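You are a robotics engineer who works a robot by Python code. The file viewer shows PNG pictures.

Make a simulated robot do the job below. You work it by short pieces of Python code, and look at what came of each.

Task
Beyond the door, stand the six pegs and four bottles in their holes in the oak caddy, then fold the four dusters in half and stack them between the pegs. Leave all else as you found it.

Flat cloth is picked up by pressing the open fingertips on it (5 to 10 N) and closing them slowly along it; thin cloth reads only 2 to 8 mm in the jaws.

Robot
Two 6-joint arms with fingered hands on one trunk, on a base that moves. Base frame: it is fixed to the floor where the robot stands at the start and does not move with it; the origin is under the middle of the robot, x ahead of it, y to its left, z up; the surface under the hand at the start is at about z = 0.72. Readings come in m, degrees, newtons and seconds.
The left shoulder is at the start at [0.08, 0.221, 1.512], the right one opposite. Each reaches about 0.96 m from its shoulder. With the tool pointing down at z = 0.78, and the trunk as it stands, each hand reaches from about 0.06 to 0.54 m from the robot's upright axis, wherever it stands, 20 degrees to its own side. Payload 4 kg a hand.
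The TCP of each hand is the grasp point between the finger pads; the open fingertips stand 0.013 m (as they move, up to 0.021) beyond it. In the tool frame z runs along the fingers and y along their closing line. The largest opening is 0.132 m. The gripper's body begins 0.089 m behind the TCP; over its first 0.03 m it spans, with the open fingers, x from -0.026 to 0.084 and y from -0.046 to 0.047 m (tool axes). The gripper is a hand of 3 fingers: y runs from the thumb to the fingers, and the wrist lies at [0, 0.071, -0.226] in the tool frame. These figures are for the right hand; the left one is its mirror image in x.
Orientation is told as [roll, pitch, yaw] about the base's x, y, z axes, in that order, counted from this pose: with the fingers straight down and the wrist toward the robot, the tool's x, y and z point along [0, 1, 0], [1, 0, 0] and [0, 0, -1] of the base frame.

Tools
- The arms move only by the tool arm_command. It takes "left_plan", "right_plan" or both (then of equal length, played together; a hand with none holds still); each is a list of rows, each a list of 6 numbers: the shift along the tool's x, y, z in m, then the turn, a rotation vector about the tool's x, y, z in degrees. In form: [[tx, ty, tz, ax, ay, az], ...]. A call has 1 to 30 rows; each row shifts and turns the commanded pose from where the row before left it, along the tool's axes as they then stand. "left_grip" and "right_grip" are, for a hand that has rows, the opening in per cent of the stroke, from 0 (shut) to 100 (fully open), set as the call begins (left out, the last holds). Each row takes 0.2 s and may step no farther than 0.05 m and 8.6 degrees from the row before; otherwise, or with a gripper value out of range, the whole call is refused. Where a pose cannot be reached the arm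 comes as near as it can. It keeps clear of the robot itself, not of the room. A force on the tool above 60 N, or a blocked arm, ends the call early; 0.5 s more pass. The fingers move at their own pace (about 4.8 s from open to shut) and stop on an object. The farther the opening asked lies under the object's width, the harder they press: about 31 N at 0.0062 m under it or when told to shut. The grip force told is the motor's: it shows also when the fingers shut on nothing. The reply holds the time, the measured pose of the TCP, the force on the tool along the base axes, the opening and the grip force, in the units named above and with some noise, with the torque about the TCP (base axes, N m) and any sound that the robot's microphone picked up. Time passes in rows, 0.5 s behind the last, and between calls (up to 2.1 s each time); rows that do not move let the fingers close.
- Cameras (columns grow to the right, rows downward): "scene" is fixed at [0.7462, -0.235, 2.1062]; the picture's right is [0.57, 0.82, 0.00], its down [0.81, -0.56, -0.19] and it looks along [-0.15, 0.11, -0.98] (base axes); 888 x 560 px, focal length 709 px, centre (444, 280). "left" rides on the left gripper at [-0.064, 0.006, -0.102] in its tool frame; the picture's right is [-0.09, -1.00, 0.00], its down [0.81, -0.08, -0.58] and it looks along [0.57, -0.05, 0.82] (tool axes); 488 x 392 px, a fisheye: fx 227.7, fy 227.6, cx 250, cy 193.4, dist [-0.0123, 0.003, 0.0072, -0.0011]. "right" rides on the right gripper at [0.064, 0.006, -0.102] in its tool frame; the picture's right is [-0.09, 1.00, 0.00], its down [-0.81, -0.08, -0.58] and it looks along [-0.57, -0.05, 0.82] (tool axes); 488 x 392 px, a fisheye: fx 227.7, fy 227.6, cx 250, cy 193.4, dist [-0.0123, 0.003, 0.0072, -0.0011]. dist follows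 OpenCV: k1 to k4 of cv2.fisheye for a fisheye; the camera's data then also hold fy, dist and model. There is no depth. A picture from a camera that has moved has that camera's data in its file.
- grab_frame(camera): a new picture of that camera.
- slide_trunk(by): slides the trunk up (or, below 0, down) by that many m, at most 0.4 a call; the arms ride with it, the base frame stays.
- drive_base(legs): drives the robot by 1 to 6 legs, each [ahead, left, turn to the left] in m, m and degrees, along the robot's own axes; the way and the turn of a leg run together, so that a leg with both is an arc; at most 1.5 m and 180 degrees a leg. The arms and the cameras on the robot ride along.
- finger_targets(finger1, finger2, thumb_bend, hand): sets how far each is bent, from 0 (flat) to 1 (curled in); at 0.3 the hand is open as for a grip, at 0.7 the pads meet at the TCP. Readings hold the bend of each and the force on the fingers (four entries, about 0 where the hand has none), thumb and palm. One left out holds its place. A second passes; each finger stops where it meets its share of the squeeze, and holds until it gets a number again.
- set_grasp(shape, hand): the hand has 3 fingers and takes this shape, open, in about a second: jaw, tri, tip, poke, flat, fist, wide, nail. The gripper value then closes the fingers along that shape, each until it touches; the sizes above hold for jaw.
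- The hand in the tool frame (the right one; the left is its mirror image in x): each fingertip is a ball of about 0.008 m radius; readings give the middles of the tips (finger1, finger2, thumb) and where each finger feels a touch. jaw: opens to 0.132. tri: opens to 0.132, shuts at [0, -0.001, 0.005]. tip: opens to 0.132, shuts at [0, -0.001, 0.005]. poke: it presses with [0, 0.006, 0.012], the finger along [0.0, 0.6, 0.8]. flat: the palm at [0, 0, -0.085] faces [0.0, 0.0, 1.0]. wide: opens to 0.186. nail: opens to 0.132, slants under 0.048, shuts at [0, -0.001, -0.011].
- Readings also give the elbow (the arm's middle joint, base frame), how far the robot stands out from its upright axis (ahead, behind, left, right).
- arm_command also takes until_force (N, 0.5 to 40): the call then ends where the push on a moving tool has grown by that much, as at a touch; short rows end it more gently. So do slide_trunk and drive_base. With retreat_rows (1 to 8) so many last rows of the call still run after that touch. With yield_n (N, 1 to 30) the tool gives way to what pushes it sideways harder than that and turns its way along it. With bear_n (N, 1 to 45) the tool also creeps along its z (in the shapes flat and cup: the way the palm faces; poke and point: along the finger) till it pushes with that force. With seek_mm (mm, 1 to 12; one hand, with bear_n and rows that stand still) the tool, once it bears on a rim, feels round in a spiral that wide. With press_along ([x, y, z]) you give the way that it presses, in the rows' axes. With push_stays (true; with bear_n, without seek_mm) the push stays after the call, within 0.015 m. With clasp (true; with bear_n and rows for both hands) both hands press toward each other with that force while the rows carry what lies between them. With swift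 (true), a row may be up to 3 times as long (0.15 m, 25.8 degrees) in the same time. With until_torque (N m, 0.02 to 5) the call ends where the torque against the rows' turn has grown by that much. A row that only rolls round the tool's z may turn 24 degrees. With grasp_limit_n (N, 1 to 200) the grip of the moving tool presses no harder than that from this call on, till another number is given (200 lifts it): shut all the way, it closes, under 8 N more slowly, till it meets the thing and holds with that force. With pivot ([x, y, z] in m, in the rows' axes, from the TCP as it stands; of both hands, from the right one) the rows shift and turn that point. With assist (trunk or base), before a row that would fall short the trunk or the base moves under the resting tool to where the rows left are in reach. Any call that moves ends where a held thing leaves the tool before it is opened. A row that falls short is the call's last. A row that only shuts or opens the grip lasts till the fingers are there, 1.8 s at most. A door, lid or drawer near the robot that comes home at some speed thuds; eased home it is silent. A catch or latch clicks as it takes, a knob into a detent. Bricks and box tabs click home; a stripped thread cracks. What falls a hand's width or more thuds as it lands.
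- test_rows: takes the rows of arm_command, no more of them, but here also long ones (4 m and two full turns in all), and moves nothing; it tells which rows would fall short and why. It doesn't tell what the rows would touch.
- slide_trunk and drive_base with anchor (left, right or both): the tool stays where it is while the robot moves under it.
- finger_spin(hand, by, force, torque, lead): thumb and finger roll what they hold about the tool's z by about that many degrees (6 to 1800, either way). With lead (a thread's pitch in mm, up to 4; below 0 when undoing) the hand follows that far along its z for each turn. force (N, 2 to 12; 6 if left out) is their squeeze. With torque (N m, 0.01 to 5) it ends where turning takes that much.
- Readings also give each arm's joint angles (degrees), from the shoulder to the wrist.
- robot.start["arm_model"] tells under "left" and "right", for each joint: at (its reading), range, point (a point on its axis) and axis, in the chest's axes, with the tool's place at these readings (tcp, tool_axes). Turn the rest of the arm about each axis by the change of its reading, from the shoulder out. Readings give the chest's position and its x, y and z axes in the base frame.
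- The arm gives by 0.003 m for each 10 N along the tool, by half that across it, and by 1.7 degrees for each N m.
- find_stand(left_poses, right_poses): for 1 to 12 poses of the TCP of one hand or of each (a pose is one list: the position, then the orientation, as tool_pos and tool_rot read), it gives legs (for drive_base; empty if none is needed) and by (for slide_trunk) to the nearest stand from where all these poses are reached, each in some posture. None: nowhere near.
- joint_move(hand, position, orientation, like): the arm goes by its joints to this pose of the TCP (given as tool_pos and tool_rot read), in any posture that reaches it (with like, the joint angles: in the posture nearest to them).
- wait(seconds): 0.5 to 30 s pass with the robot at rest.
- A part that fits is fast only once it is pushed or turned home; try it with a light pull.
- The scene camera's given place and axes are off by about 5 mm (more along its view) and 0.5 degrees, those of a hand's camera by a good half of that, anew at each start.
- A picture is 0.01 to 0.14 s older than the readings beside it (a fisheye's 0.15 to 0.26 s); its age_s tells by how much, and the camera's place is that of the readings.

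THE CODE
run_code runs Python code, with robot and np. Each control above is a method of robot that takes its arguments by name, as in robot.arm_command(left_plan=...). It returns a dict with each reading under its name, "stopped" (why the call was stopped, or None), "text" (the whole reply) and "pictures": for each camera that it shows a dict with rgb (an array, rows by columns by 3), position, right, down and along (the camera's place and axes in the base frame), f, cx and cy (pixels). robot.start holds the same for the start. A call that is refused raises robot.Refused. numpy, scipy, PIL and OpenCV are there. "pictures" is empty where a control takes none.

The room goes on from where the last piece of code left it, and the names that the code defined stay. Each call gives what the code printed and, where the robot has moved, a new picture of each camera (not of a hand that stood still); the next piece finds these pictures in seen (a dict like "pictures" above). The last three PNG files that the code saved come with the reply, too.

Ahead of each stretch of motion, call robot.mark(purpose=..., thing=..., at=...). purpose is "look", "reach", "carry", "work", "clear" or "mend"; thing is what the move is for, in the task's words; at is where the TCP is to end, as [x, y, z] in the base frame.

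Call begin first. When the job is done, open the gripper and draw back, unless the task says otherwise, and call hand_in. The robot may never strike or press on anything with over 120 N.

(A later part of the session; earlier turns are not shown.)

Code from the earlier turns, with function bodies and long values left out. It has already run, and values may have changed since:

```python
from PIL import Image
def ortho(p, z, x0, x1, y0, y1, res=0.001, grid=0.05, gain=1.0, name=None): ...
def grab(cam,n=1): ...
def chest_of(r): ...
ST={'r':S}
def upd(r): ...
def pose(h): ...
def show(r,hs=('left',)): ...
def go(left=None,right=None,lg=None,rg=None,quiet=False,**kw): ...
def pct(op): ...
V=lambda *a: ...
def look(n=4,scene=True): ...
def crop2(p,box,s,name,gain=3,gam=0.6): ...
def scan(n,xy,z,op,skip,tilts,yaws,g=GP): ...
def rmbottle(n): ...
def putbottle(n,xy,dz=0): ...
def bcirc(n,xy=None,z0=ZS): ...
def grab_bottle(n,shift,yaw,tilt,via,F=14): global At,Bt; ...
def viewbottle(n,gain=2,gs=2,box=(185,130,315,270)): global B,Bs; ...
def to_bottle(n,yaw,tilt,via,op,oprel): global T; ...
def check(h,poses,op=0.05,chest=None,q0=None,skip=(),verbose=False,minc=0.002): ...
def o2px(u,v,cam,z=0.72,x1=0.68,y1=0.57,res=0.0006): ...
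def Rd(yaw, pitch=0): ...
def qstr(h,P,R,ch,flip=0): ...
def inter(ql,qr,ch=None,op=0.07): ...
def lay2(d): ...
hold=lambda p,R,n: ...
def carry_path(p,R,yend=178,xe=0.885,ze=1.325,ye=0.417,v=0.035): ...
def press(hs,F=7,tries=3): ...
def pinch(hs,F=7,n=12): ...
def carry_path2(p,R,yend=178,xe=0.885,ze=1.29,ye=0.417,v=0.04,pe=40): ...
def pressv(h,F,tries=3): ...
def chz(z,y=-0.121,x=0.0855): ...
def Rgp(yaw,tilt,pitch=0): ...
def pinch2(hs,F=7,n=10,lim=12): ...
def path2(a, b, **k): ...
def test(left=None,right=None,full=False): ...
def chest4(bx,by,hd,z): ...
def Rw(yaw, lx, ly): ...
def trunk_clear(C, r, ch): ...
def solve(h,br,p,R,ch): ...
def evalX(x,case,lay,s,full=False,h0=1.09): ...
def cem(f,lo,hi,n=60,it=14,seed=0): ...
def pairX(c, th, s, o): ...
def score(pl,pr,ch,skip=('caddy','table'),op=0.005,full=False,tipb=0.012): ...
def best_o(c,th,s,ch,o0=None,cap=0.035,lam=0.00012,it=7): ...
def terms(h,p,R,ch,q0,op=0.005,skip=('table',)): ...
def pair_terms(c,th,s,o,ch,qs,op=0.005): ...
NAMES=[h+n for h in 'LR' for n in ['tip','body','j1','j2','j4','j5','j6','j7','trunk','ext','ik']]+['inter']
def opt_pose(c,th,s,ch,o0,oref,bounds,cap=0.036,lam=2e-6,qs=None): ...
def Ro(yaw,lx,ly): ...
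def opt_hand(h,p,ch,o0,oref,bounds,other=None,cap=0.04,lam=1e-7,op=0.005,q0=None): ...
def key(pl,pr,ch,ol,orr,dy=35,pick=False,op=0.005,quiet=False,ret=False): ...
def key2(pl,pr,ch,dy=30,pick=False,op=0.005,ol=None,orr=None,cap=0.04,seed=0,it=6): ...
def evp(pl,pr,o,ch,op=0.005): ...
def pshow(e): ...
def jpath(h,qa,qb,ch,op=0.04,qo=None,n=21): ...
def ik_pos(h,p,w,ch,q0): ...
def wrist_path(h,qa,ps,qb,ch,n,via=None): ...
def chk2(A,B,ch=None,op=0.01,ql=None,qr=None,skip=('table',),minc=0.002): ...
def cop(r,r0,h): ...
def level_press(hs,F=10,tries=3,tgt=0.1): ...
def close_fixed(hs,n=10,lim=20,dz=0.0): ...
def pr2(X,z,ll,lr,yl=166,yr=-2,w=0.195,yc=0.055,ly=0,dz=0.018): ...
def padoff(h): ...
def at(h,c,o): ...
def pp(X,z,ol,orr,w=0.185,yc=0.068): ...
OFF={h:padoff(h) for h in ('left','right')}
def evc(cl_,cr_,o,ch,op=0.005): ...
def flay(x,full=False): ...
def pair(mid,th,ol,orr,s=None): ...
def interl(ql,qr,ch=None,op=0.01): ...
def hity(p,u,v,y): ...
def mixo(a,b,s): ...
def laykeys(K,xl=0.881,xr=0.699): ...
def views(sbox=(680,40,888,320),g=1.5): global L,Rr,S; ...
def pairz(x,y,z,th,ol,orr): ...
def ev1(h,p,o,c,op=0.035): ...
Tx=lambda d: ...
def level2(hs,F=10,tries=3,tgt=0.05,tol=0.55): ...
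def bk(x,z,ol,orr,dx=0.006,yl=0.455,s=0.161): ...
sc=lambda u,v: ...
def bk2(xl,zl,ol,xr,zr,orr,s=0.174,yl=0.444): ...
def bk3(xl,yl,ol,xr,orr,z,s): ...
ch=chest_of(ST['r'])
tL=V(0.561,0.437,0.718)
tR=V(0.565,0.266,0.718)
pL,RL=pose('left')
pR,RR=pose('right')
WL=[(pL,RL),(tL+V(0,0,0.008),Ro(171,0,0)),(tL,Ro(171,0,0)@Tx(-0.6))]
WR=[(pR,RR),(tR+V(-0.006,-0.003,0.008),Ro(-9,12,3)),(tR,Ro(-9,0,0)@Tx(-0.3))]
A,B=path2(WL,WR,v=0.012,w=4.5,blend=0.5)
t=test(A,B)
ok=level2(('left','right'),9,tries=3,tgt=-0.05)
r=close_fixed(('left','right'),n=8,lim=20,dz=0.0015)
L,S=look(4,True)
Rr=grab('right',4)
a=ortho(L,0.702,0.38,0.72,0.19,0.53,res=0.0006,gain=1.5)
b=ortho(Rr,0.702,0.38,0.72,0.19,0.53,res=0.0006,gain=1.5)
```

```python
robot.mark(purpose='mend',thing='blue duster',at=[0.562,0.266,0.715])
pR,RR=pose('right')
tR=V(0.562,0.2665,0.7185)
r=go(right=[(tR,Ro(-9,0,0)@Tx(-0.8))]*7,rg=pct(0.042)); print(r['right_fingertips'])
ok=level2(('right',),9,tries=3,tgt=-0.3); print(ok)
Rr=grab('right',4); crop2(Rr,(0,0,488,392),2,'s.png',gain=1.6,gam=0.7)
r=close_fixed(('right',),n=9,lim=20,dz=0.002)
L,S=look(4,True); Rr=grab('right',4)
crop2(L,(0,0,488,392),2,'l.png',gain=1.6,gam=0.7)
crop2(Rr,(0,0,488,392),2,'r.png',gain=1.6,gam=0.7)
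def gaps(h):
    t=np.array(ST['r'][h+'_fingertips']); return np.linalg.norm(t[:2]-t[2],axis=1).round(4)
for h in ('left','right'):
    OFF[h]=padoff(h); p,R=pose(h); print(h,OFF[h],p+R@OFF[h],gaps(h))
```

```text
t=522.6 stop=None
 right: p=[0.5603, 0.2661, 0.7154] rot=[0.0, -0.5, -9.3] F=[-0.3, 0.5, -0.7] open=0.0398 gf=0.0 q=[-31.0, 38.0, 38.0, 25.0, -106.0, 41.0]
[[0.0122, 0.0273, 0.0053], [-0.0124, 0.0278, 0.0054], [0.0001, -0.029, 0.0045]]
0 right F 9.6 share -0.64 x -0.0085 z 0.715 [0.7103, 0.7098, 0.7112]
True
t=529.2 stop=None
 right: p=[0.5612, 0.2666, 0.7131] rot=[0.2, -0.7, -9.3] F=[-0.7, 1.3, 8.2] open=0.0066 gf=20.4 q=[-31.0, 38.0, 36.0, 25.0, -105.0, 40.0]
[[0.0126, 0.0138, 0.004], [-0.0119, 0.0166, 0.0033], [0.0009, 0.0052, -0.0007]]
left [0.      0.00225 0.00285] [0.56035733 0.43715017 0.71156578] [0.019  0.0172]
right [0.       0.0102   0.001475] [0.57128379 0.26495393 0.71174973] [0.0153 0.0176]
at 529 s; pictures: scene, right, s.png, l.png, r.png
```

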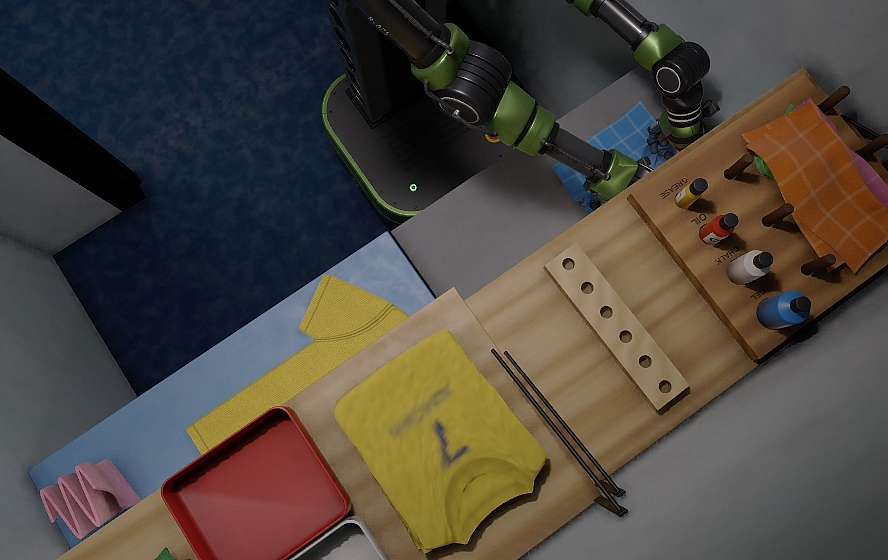

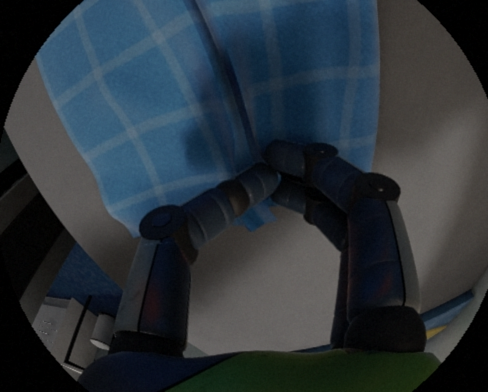

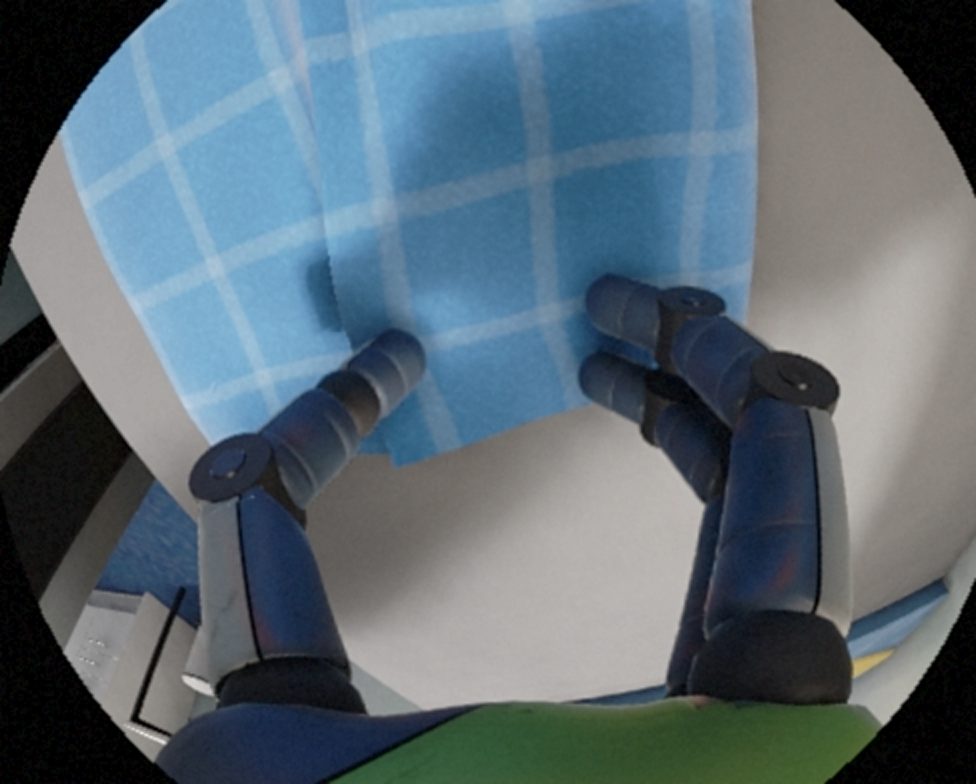

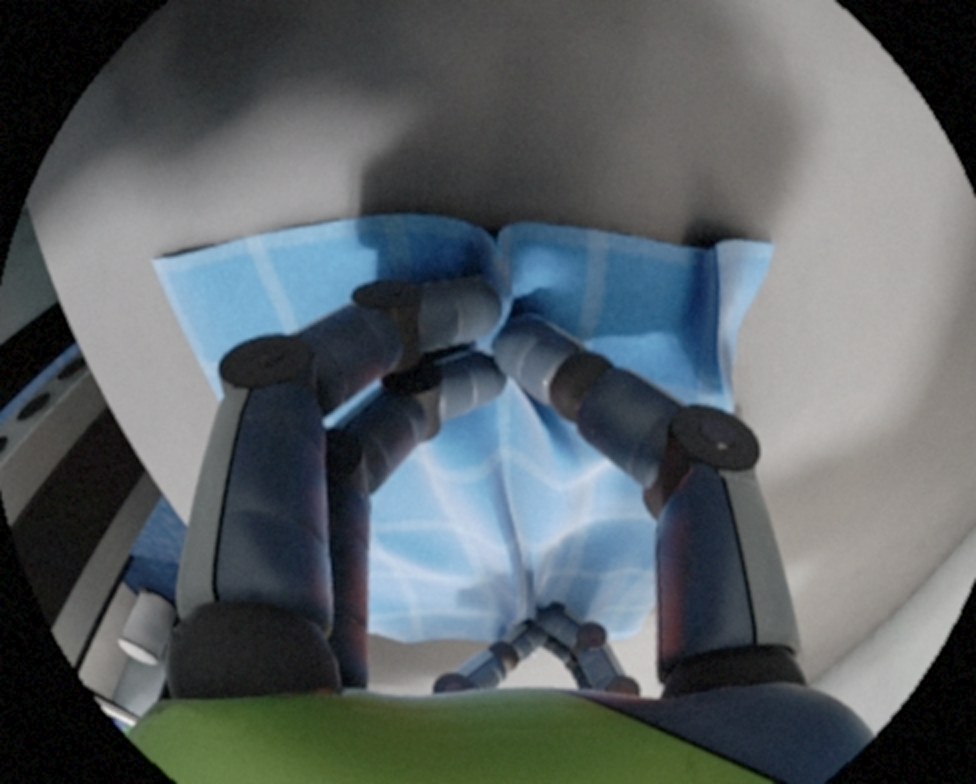

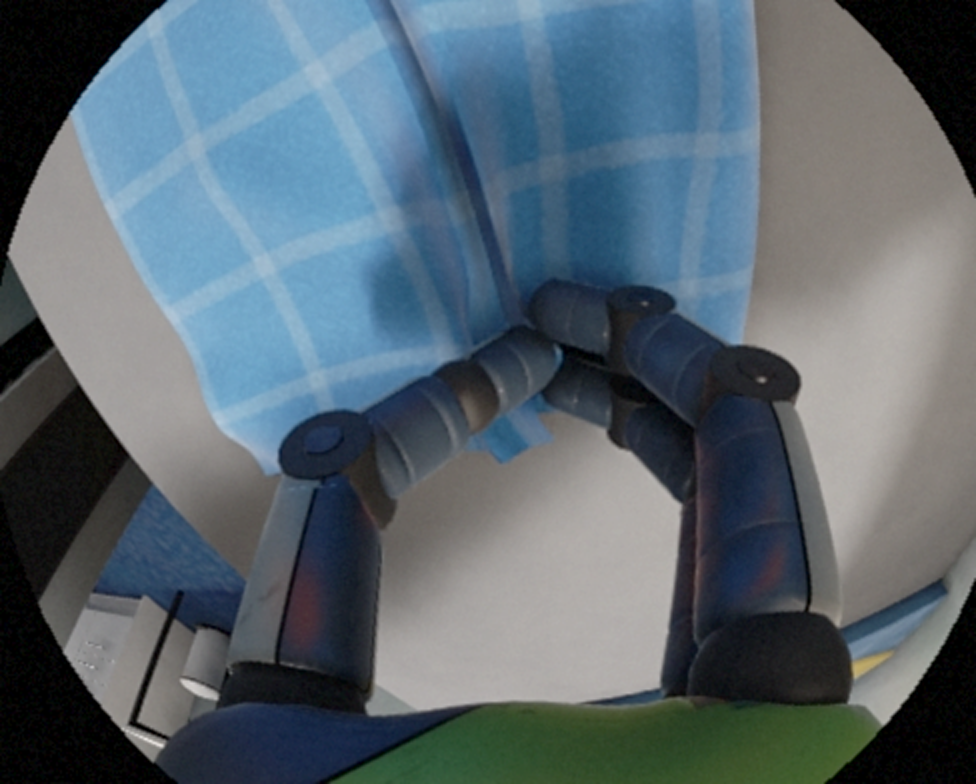

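```python
pL,RL=pose('left'); pR,RR=pose('right')
cl_=pL+RL@OFF['left']; cr_=pR+RR@OFF['right']
a1=at('left',cl_+V(-0.002,0,0.010),(171,0,0)); a2=at('left',cl_+V(-0.008,0,0.028),(171,2,1))
b1=at('right',cr_+V(-0.003,0,0.010),(-9,7,2)); b2=at('right',cr_+V(-0.012,0,0.028),(-10,17,5))
A,B=path2([(pL,RL),a1,a2],[(pR,RR),b1,b2],v=0.01,w=4,blend=0.5)
q1,q2=chk2(A,B,op=0.01,minc=0.004); t=test(A,B); assert 'every row' in t
r=go(left=A,right=B); print(gaps('left'),gaps('right'))
L,S=look(4,True); Rr=grab('right',4)
a=ortho(L,0.702,0.38,0.72,0.19,0.53,res=0.0006,gain=1.5); b=ortho(Rr,0.702,0.38,0.72,0.19,0.53,res=0.0006,gain=1.5)
Image.fromarray(np.hstack([a,b])).save('s.png')
crop2(L,(0,0,488,392),2,'l.png',gain=1.6,gam=0.7)
crop2(Rr,(0,0,488,392),2,'r.png',gain=1.6,gam=0.7)
```

```text
left: n=6 ik_err=0.0001 jmargin=12 maxjstep=2 clear=(0.032, 'wallL', 30, 0) qend=[  8.  -5. 102.  12. -57. 160.]
right: n=6 ik_err=0.0001 jmargin=8 maxjstep=9 clear=(0.01, 'shelf', 34, 2) qend=[ -34.   20.   72.   22. -104.   44.]
between arms 0.056
  trunk [np.float64(0.07), np.float64(0.154)] j6 -57.0 -107.0 j7 160.0 44.0 j4 95.0 41.0
every row is in reach
left fingertips at the last pose, as now bent (base frame): [[0.544, 0.45, 0.736], [0.544, 0.426, 0.732], [0.558, 0.436, 0.734]]
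right fingertips at the last pose, as now bent (base frame): [[0.566, 0.276, 0.736], [0.564, 0.252, 0.734], [0.553, 0.265, 0.736]]
t=531.9 stop=None
 left: p=[0.5531, 0.4369, 0.7374] rot=[-1.1, 1.3, 171.0] F=[1.5, 0.7, -0.8] open=0.0 gf=20.1 q=[8.0, -5.0, 102.0, 12.0, -57.0, 160.0]
 right: p=[0.5489, 0.2663, 0.7346] rot=[7.8, -15.6, -11.1] F=[-0.1, 0.4, -0.8] open=0.0055 gf=20.4 q=[-34.0, 20.0, 72.0, 22.0, -104.0, 44.0]
[0.0133 0.0139] [0.0157 0.0161]
at 532 s; pictures: scene, right, left, s.png, l.png, r.png
```

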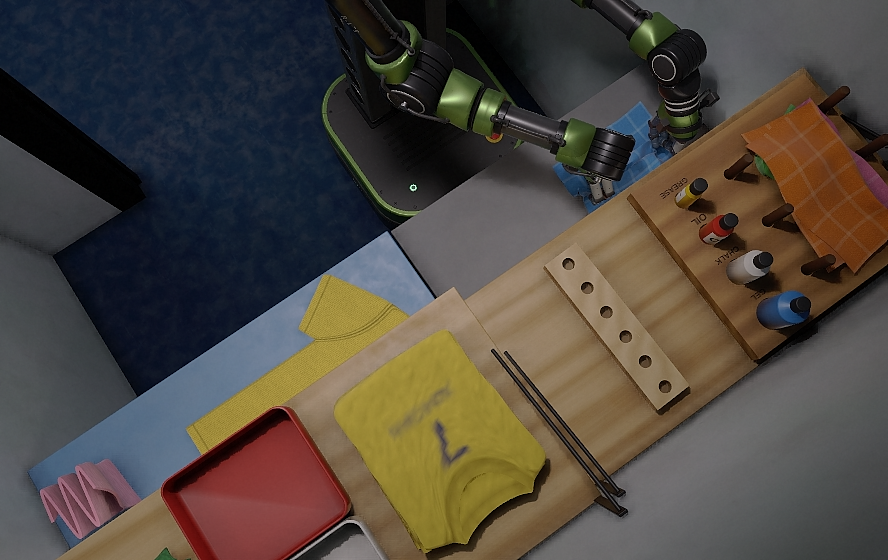

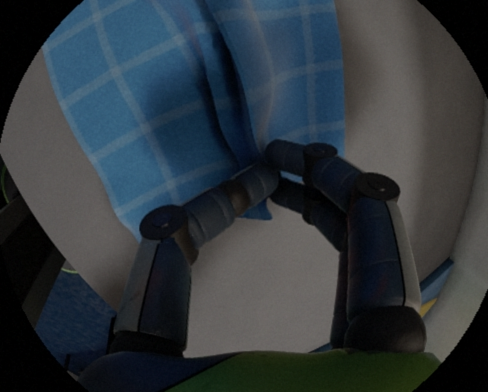

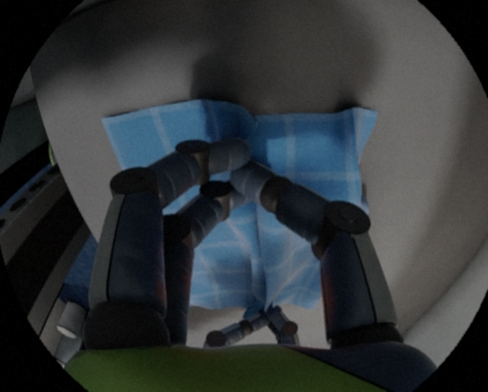

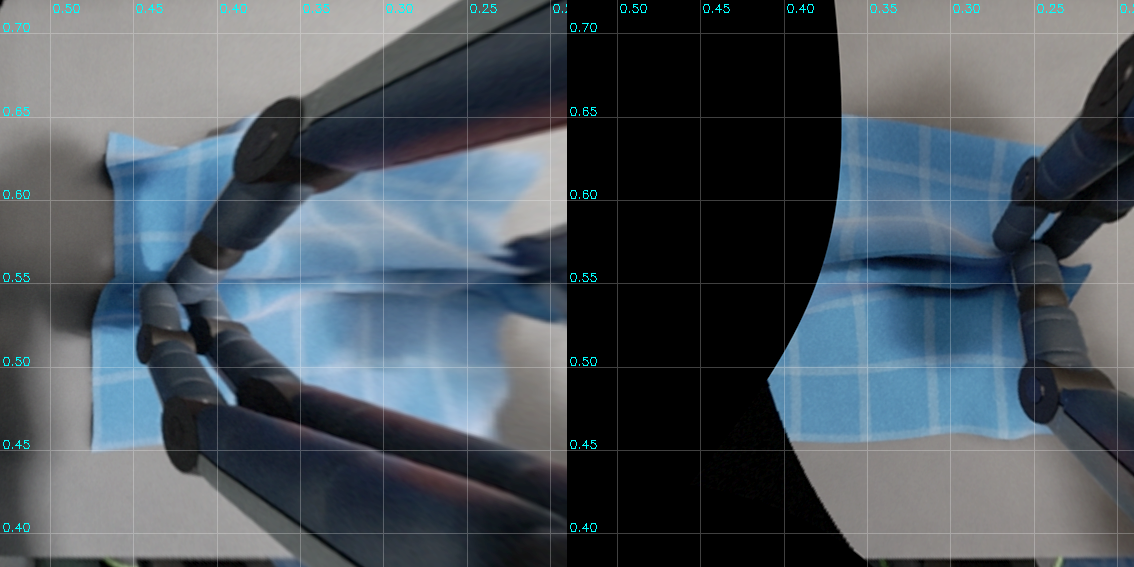

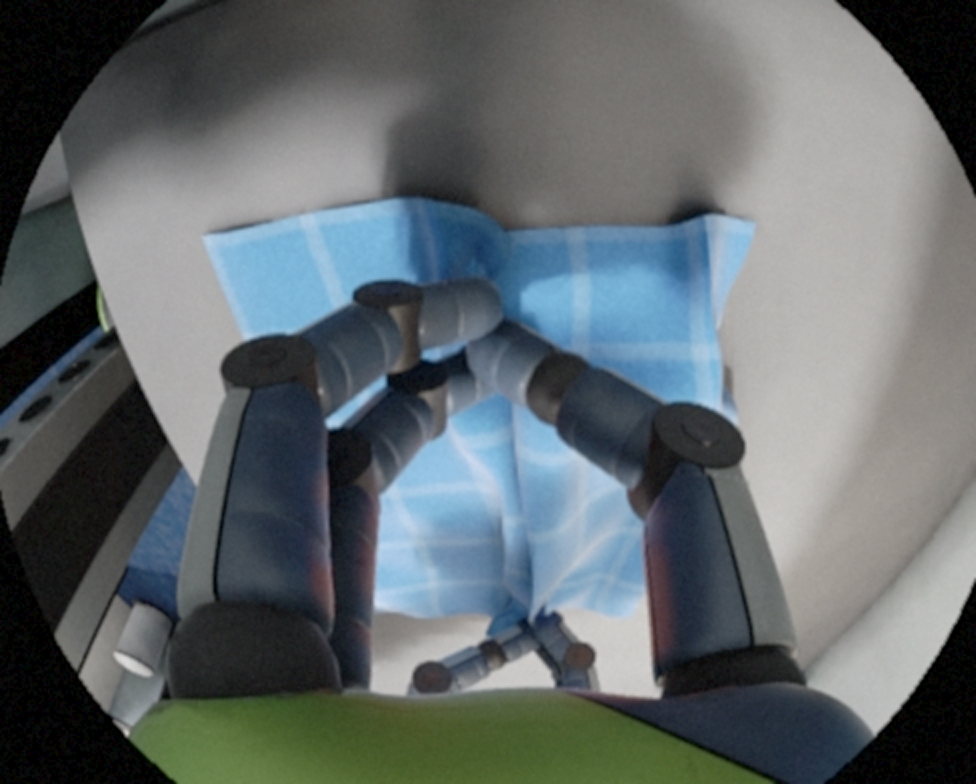

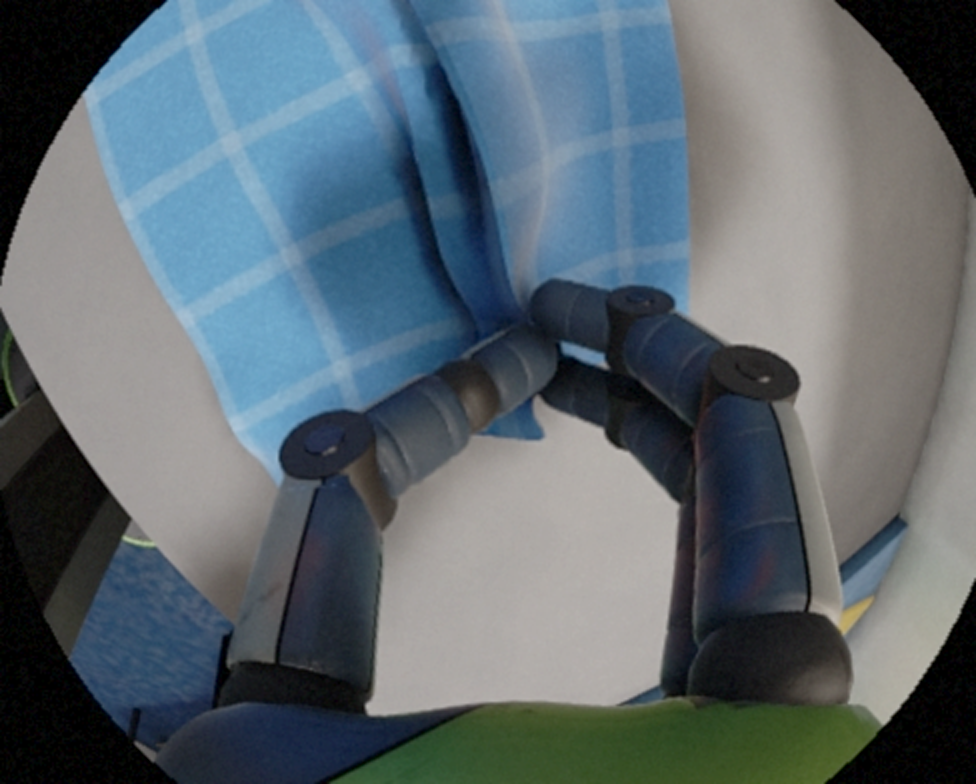

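```python
pL,RL=pose('left'); pR,RR=pose('right')
b1=at('right',cr_+V(-0.002,0,0.016),(-9,11,3))
A,B=path2([(pL,RL),(V(0.555,0.437,0.736),Ro(171,0,0))],[(pR,RR),b1],n=3)
q1,q2=chk2(A,B,op=0.04,minc=0.004)
r=go(left=A+hold(*A[-1],4),right=B+hold(*B[-1],4),lg=pct(0.046),rg=pct(0.04))
L,S=look(4,True); Rr=grab('right',4)
a=ortho(L,0.702,0.42,0.68,0.20,0.50,res=0.0004,grid=0.02,gain=1.5); b=ortho(Rr,0.702,0.42,0.68,0.20,0.50,res=0.0004,grid=0.02,gain=1.8)
Image.fromarray(np.hstack([a,b])).save('s.png')
crop2(L,(0,0,488,392),2,'l.png',gain=1.6,gam=0.7)
crop2(Rr,(0,0,488,392),2,'r.png',gain=1.6,gam=0.7)
```

```text
left: n=3 ik_err=0.0001 jmargin=12 maxjstep=1 clear=(0.032, 'wallL', 30, 2) qend=[  8.  -3. 100.  13. -58. 160.]
right: n=3 ik_err=0.0000 jmargin=9 maxjstep=6 clear=(0.011, 'shelf', 34, 2) qend=[ -32.   26.   60.   23. -106.   42.]
between arms 0.062
  trunk [np.float64(0.071), np.float64(0.161)] j6 -58.0 -106.0 j7 160.0 43.0 j4 100.0 60.0
t=533.6 stop=None
 left: p=[0.5552, 0.4366, 0.7356] rot=[-0.3, 0.2, 171.0] F=[0.6, 1.0, -1.9] open=0.046 gf=0.1 q=[8.0, -4.0, 101.0, 13.0, -58.0, 160.0]
 right: p=[0.5589, 0.2665, 0.7268] rot=[4.9, -10.3, -9.3] F=[-0.3, 0.3, -0.6] open=0.0398 gf=0.1 q=[-33.0, 26.0, 61.0, 23.0, -106.0, 42.0]
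at 534 s; pictures: scene, right, left, s.png, l.png, r.png
```

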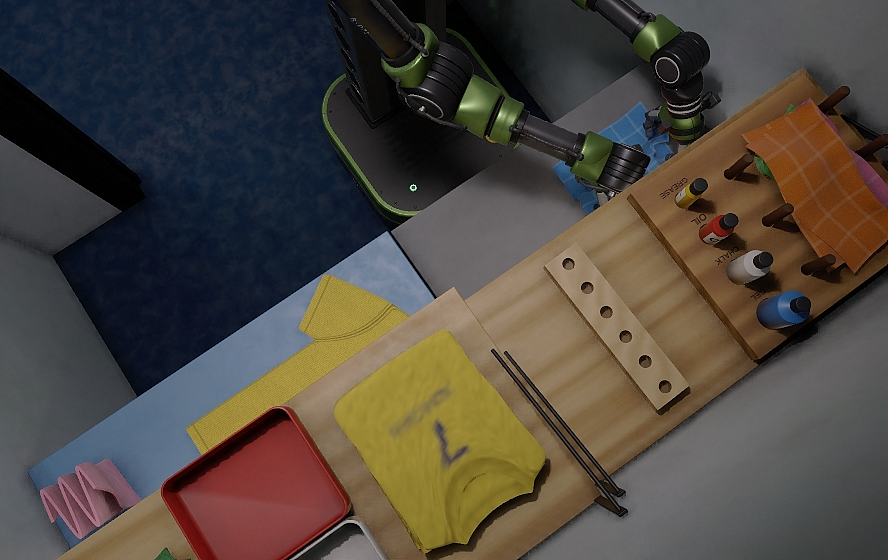

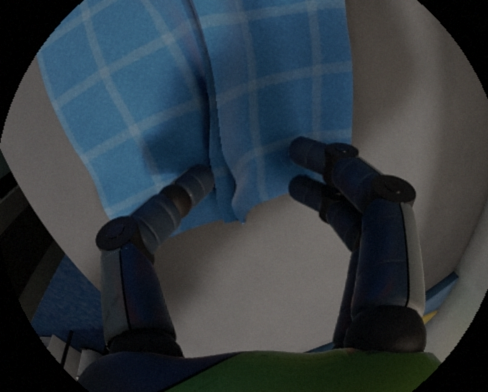

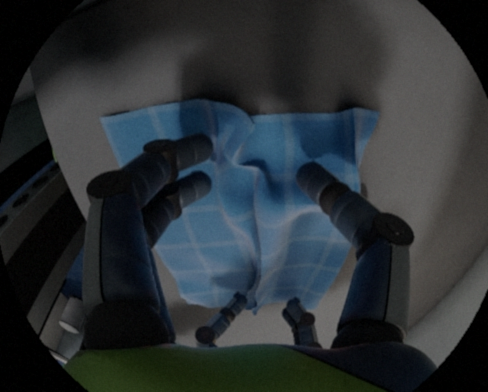

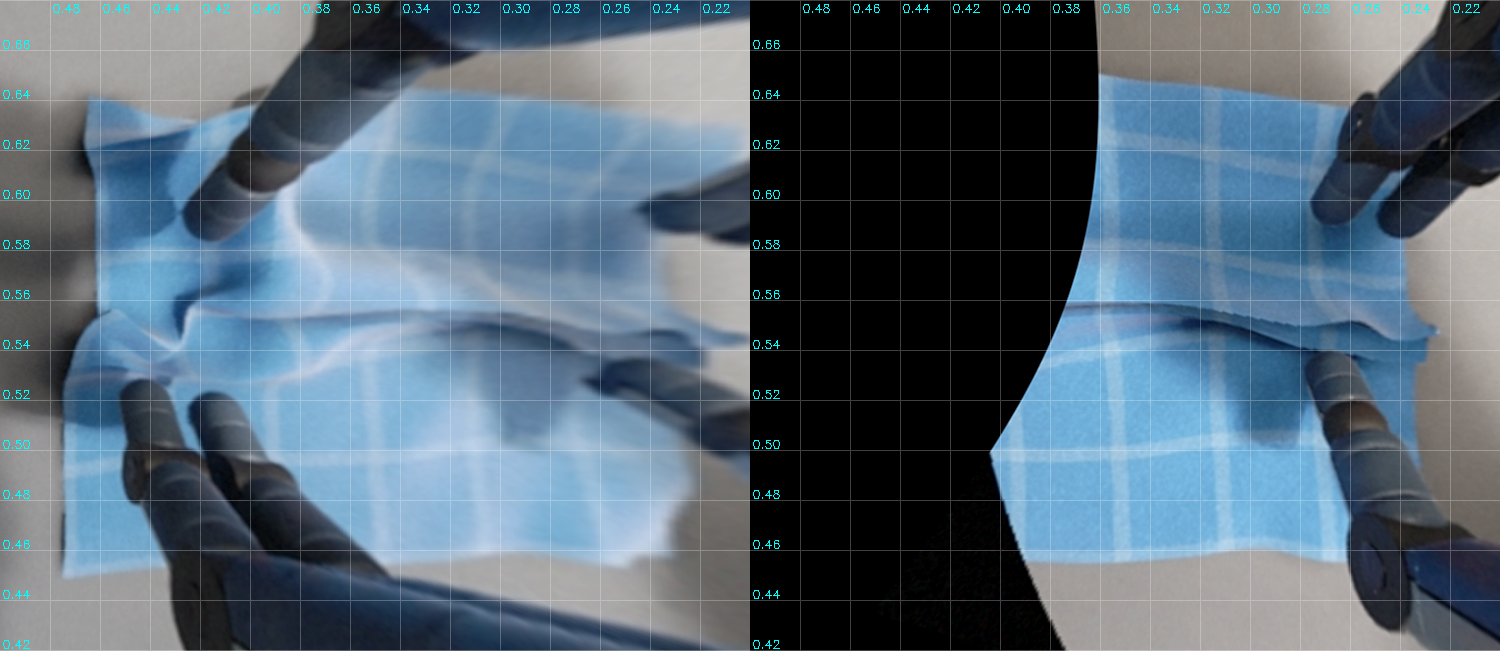

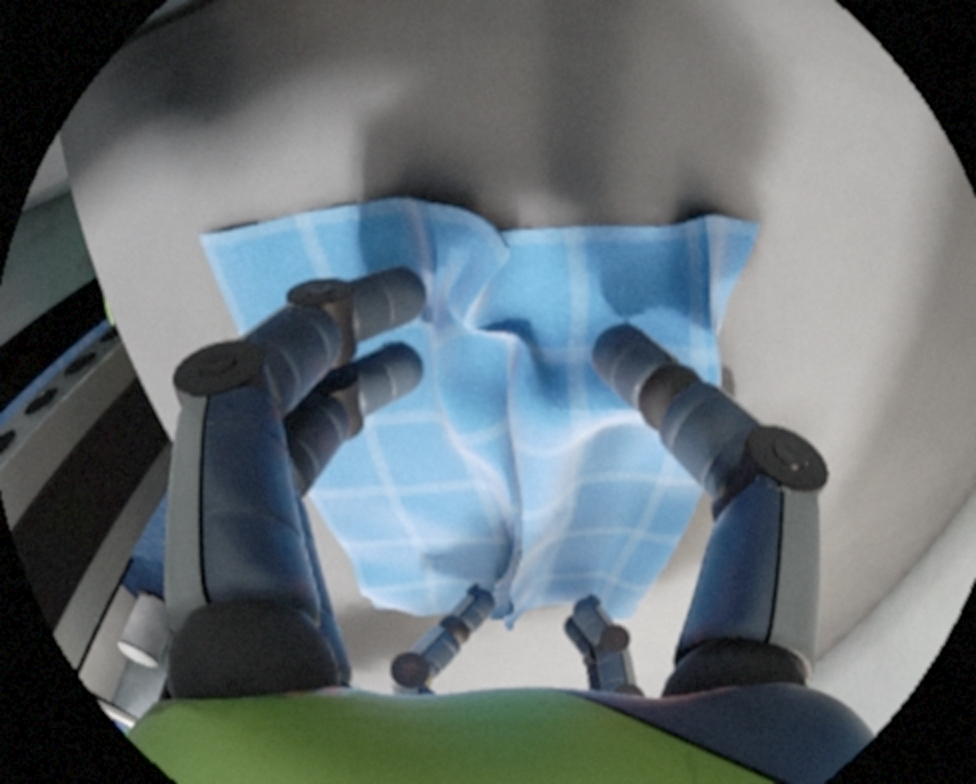

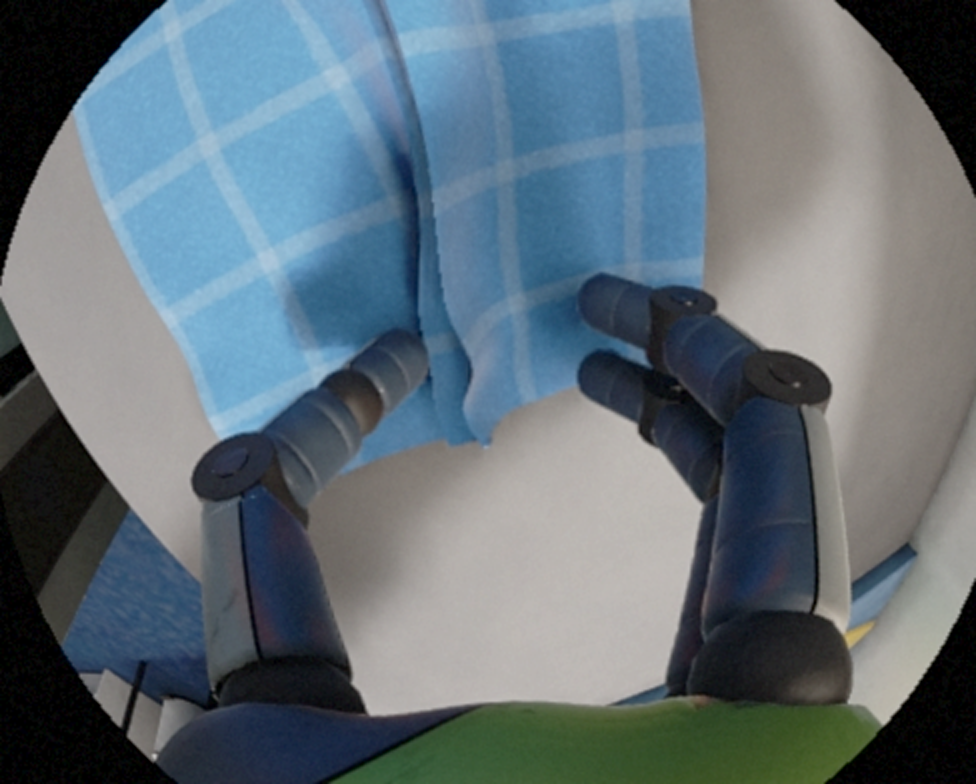

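```python
robot.mark(purpose='mend',thing='blue duster',at=[0.551,0.44,0.715])
pL,RL=pose('left'); pR,RR=pose('right')
tL=V(0.551,0.44,0.7185); tR=V(0.5545,0.268,0.7185)
WL=[(pL,RL),(tL+V(0,0,0.008),Ro(171,0,0)),(tL,Ro(171,0,0)@Tx(-0.9))]
WR=[(pR,RR),(tR+V(-0.001,0,0.007),Ro(-9,6,2)),(tR,Ro(-9,0,0)@Tx(-0.6))]
A,B=path2(WL,WR,v=0.01,w=3.5,blend=0.5)
q1,q2=chk2(A,B,op=0.036,minc=0.005); t=test(A,B); assert 'every row' in t
r=go(left=A,right=B,lg=pct(0.039),rg=pct(0.035)); assert r['stopped'] is None
ok=level2(('left','right'),10,tries=3,tgt=-0.2,tol=0.5); print(ok)
L,S=look(4,True); Rr=grab('right',4)
crop2(L,(100,60,400,340),3,'l.png',gain=1.8,gam=0.7)
crop2(Rr,(100,0,400,280),3,'r.png',gain=1.8,gam=0.7)
```

```text
left: n=5 ik_err=0.0000 jmargin=12 maxjstep=1 clear=(0.029, 'wallL', 30, 2) qend=[  9.  -3.  97.  13. -57. 159.]
right: n=5 ik_err=0.0000 jmargin=7 maxjstep=6 clear=(0.008, 'shelf', 34, 2) qend=[ -32.   37.   40.   26. -107.   41.]
between arms 0.056
  trunk [np.float64(0.073), np.float64(0.191)] j6 -58.0 -108.0 j7 160.0 42.0 j4 97.0 40.0
every row is in reach
left fingertips at the last pose, as now bent (base frame): [[0.523, 0.457, 0.714], [0.518, 0.433, 0.714], [0.582, 0.435, 0.714]]
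right fingertips at the last pose, as now bent (base frame): [[0.584, 0.276, 0.714], [0.581, 0.252, 0.714], [0.526, 0.273, 0.714]]
t=535.1 stop=None
 left: p=[0.5511, 0.4404, 0.7188] rot=[0.0, -0.9, 171.1] F=[1.3, 0.9, -0.4] open=0.0386 gf=0.2 q=[9.0, -4.0, 98.0, 13.0, -57.0, 159.0]
 right: p=[0.5543, 0.2684, 0.7186] rot=[-0.2, -0.8, -8.9] F=[-0.1, 0.7, -0.9] open=0.0347 gf=0.0 q=[-32.0, 36.0, 42.0, 26.0, -108.0, 42.0]
0 left F 13.5 share -0.1 x 0.0024 z 0.7143 [0.7096, 0.7091, 0.7107]
0 right F 11.8 share -0.99 x -0.0012 z 0.7149 [0.7096, 0.7092, 0.7105]
1 left F 9.7 share -0.83 x 0.0004 z 0.7151 [0.7099, 0.7086, 0.7115]
1 right F 11.1 share -0.22 x -0.001 z 0.7151 [0.7096, 0.7093, 0.7111]
2 left F 9.4 share 0.42 x 0.0097 z 0.7148 [0.7095, 0.71, 0.71]
2 right F 11.3 share -0.17 x -0.0001 z 0.7151 [0.7096, 0.7093, 0.7111]
False
at 538 s; pictures: scene, right, left, l.png, r.png
```

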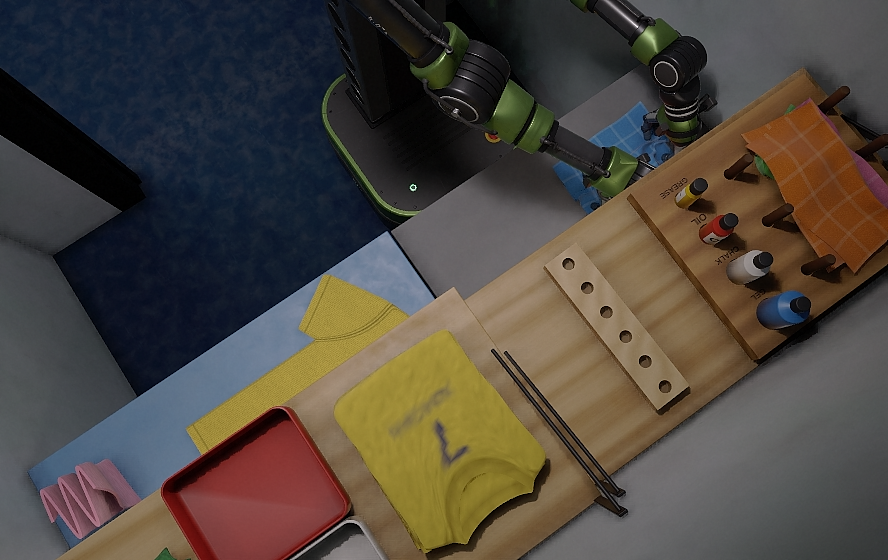

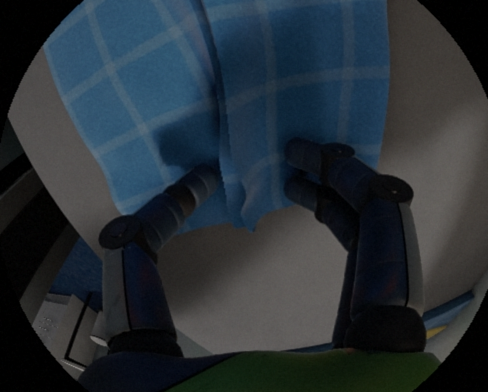

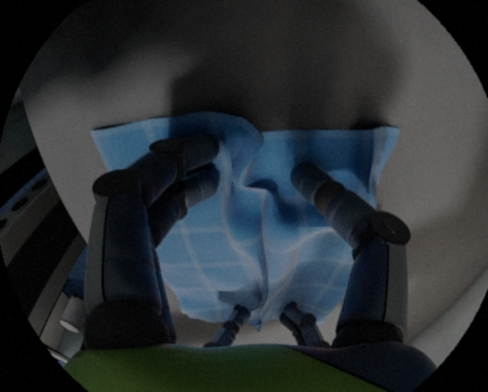

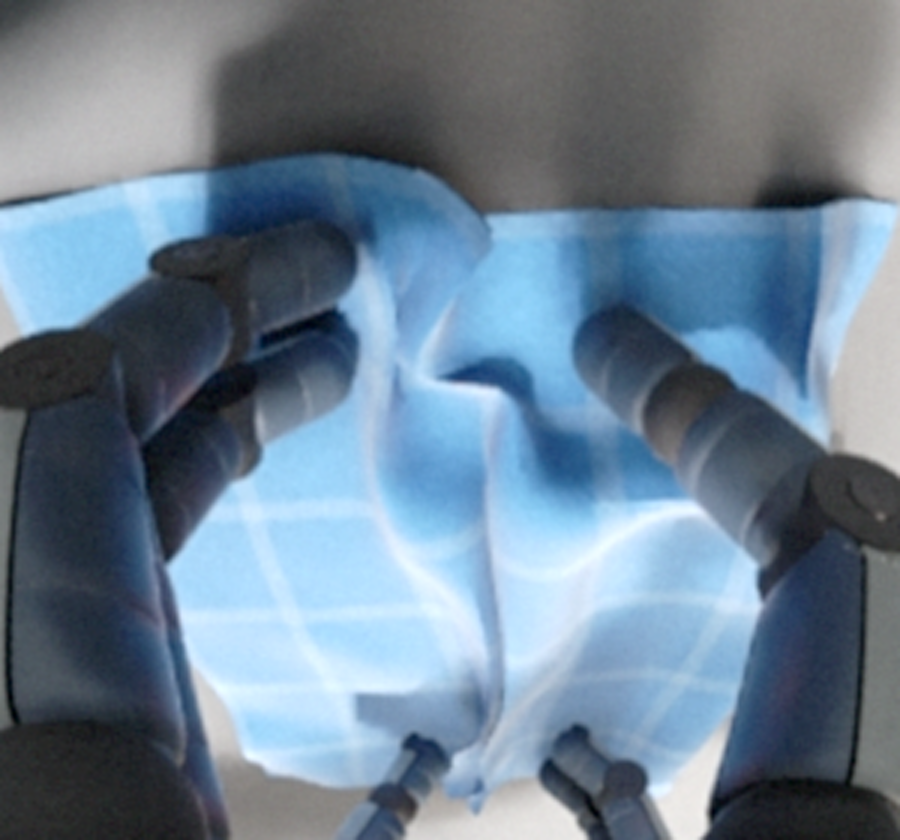

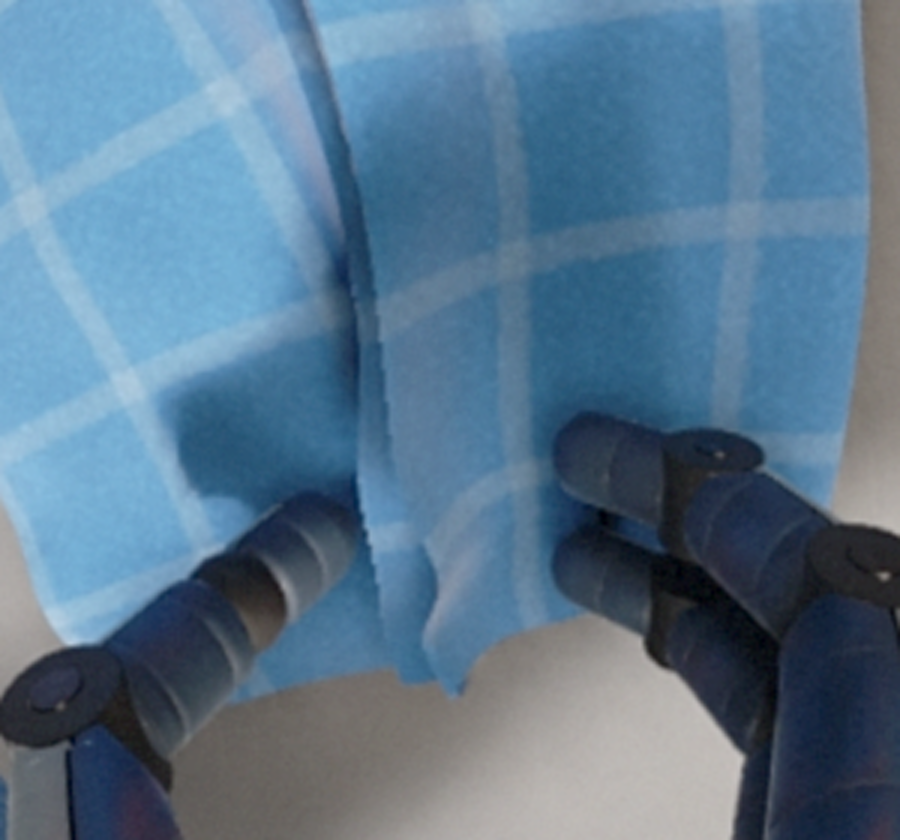

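```python
n=9
lp=[[0,0,0.002/n,-0.35 if i==0 else 0,0,0] for i in range(n)]; rp=[[0,0,0.002/n,0,0,0] for i in range(n)]
r=upd(robot.arm_command(left_plan=lp,right_plan=rp,left_grip=0,right_grip=0,grasp_limit_n=20)); show(r,('left','right'))
L,S=look(4,True); Rr=grab('right',4)
a=ortho(L,0.702,0.42,0.68,0.20,0.50,res=0.0004,grid=0.02,gain=1.5); b=ortho(Rr,0.702,0.42,0.68,0.20,0.50,res=0.0004,grid=0.02,gain=1.8)
Image.fromarray(np.hstack([a,b])).save('s.png')
crop2(L,(100,60,400,340),3,'l.png',gain=1.8,gam=0.7)
crop2(Rr,(100,0,400,280),3,'r.png',gain=1.8,gam=0.7)
for h in ('left','right'):
    OFF[h]=padoff(h); p,R=pose(h); print(h,OFF[h],p+R@OFF[h],gaps(h),r[h+'_fingertips'])
```

```text
t=540.8 stop=None
 left: p=[0.5563, 0.4395, 0.7166] rot=[-0.2, 0.5, 171.1] F=[8.7, -0.1, 11.1] open=0.0125 gf=0.0 q=[9.0, -4.0, 97.0, 14.0, -55.0, 158.0]
 right: p=[0.5561, 0.268, 0.7125] rot=[0.0, -0.3, -9.0] F=[1.2, -0.2, 7.7] open=0.0129 gf=19.6 q=[-32.0, 38.0, 37.0, 26.0, -106.0, 41.0]
left [-0.        0.005925  0.00585 ] [0.55050016 0.4404289  0.71069855] [0.0422 0.0335] [[-0.0119, 0.0287, 0.0054], [0.012, 0.019, 0.0058], [-0.0006, -0.012, 0.0061]]
right [-0.        0.00045   0.001375] [0.55655156 0.26792848 0.71112738] [0.019  0.0212] [[0.0125, 0.0064, 0.0027], [-0.0121, 0.01, 0.0032], [-0.0004, -0.0073, -0.0002]]
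at 541 s; pictures: scene, right, left, s.png, l.png, r.png
```

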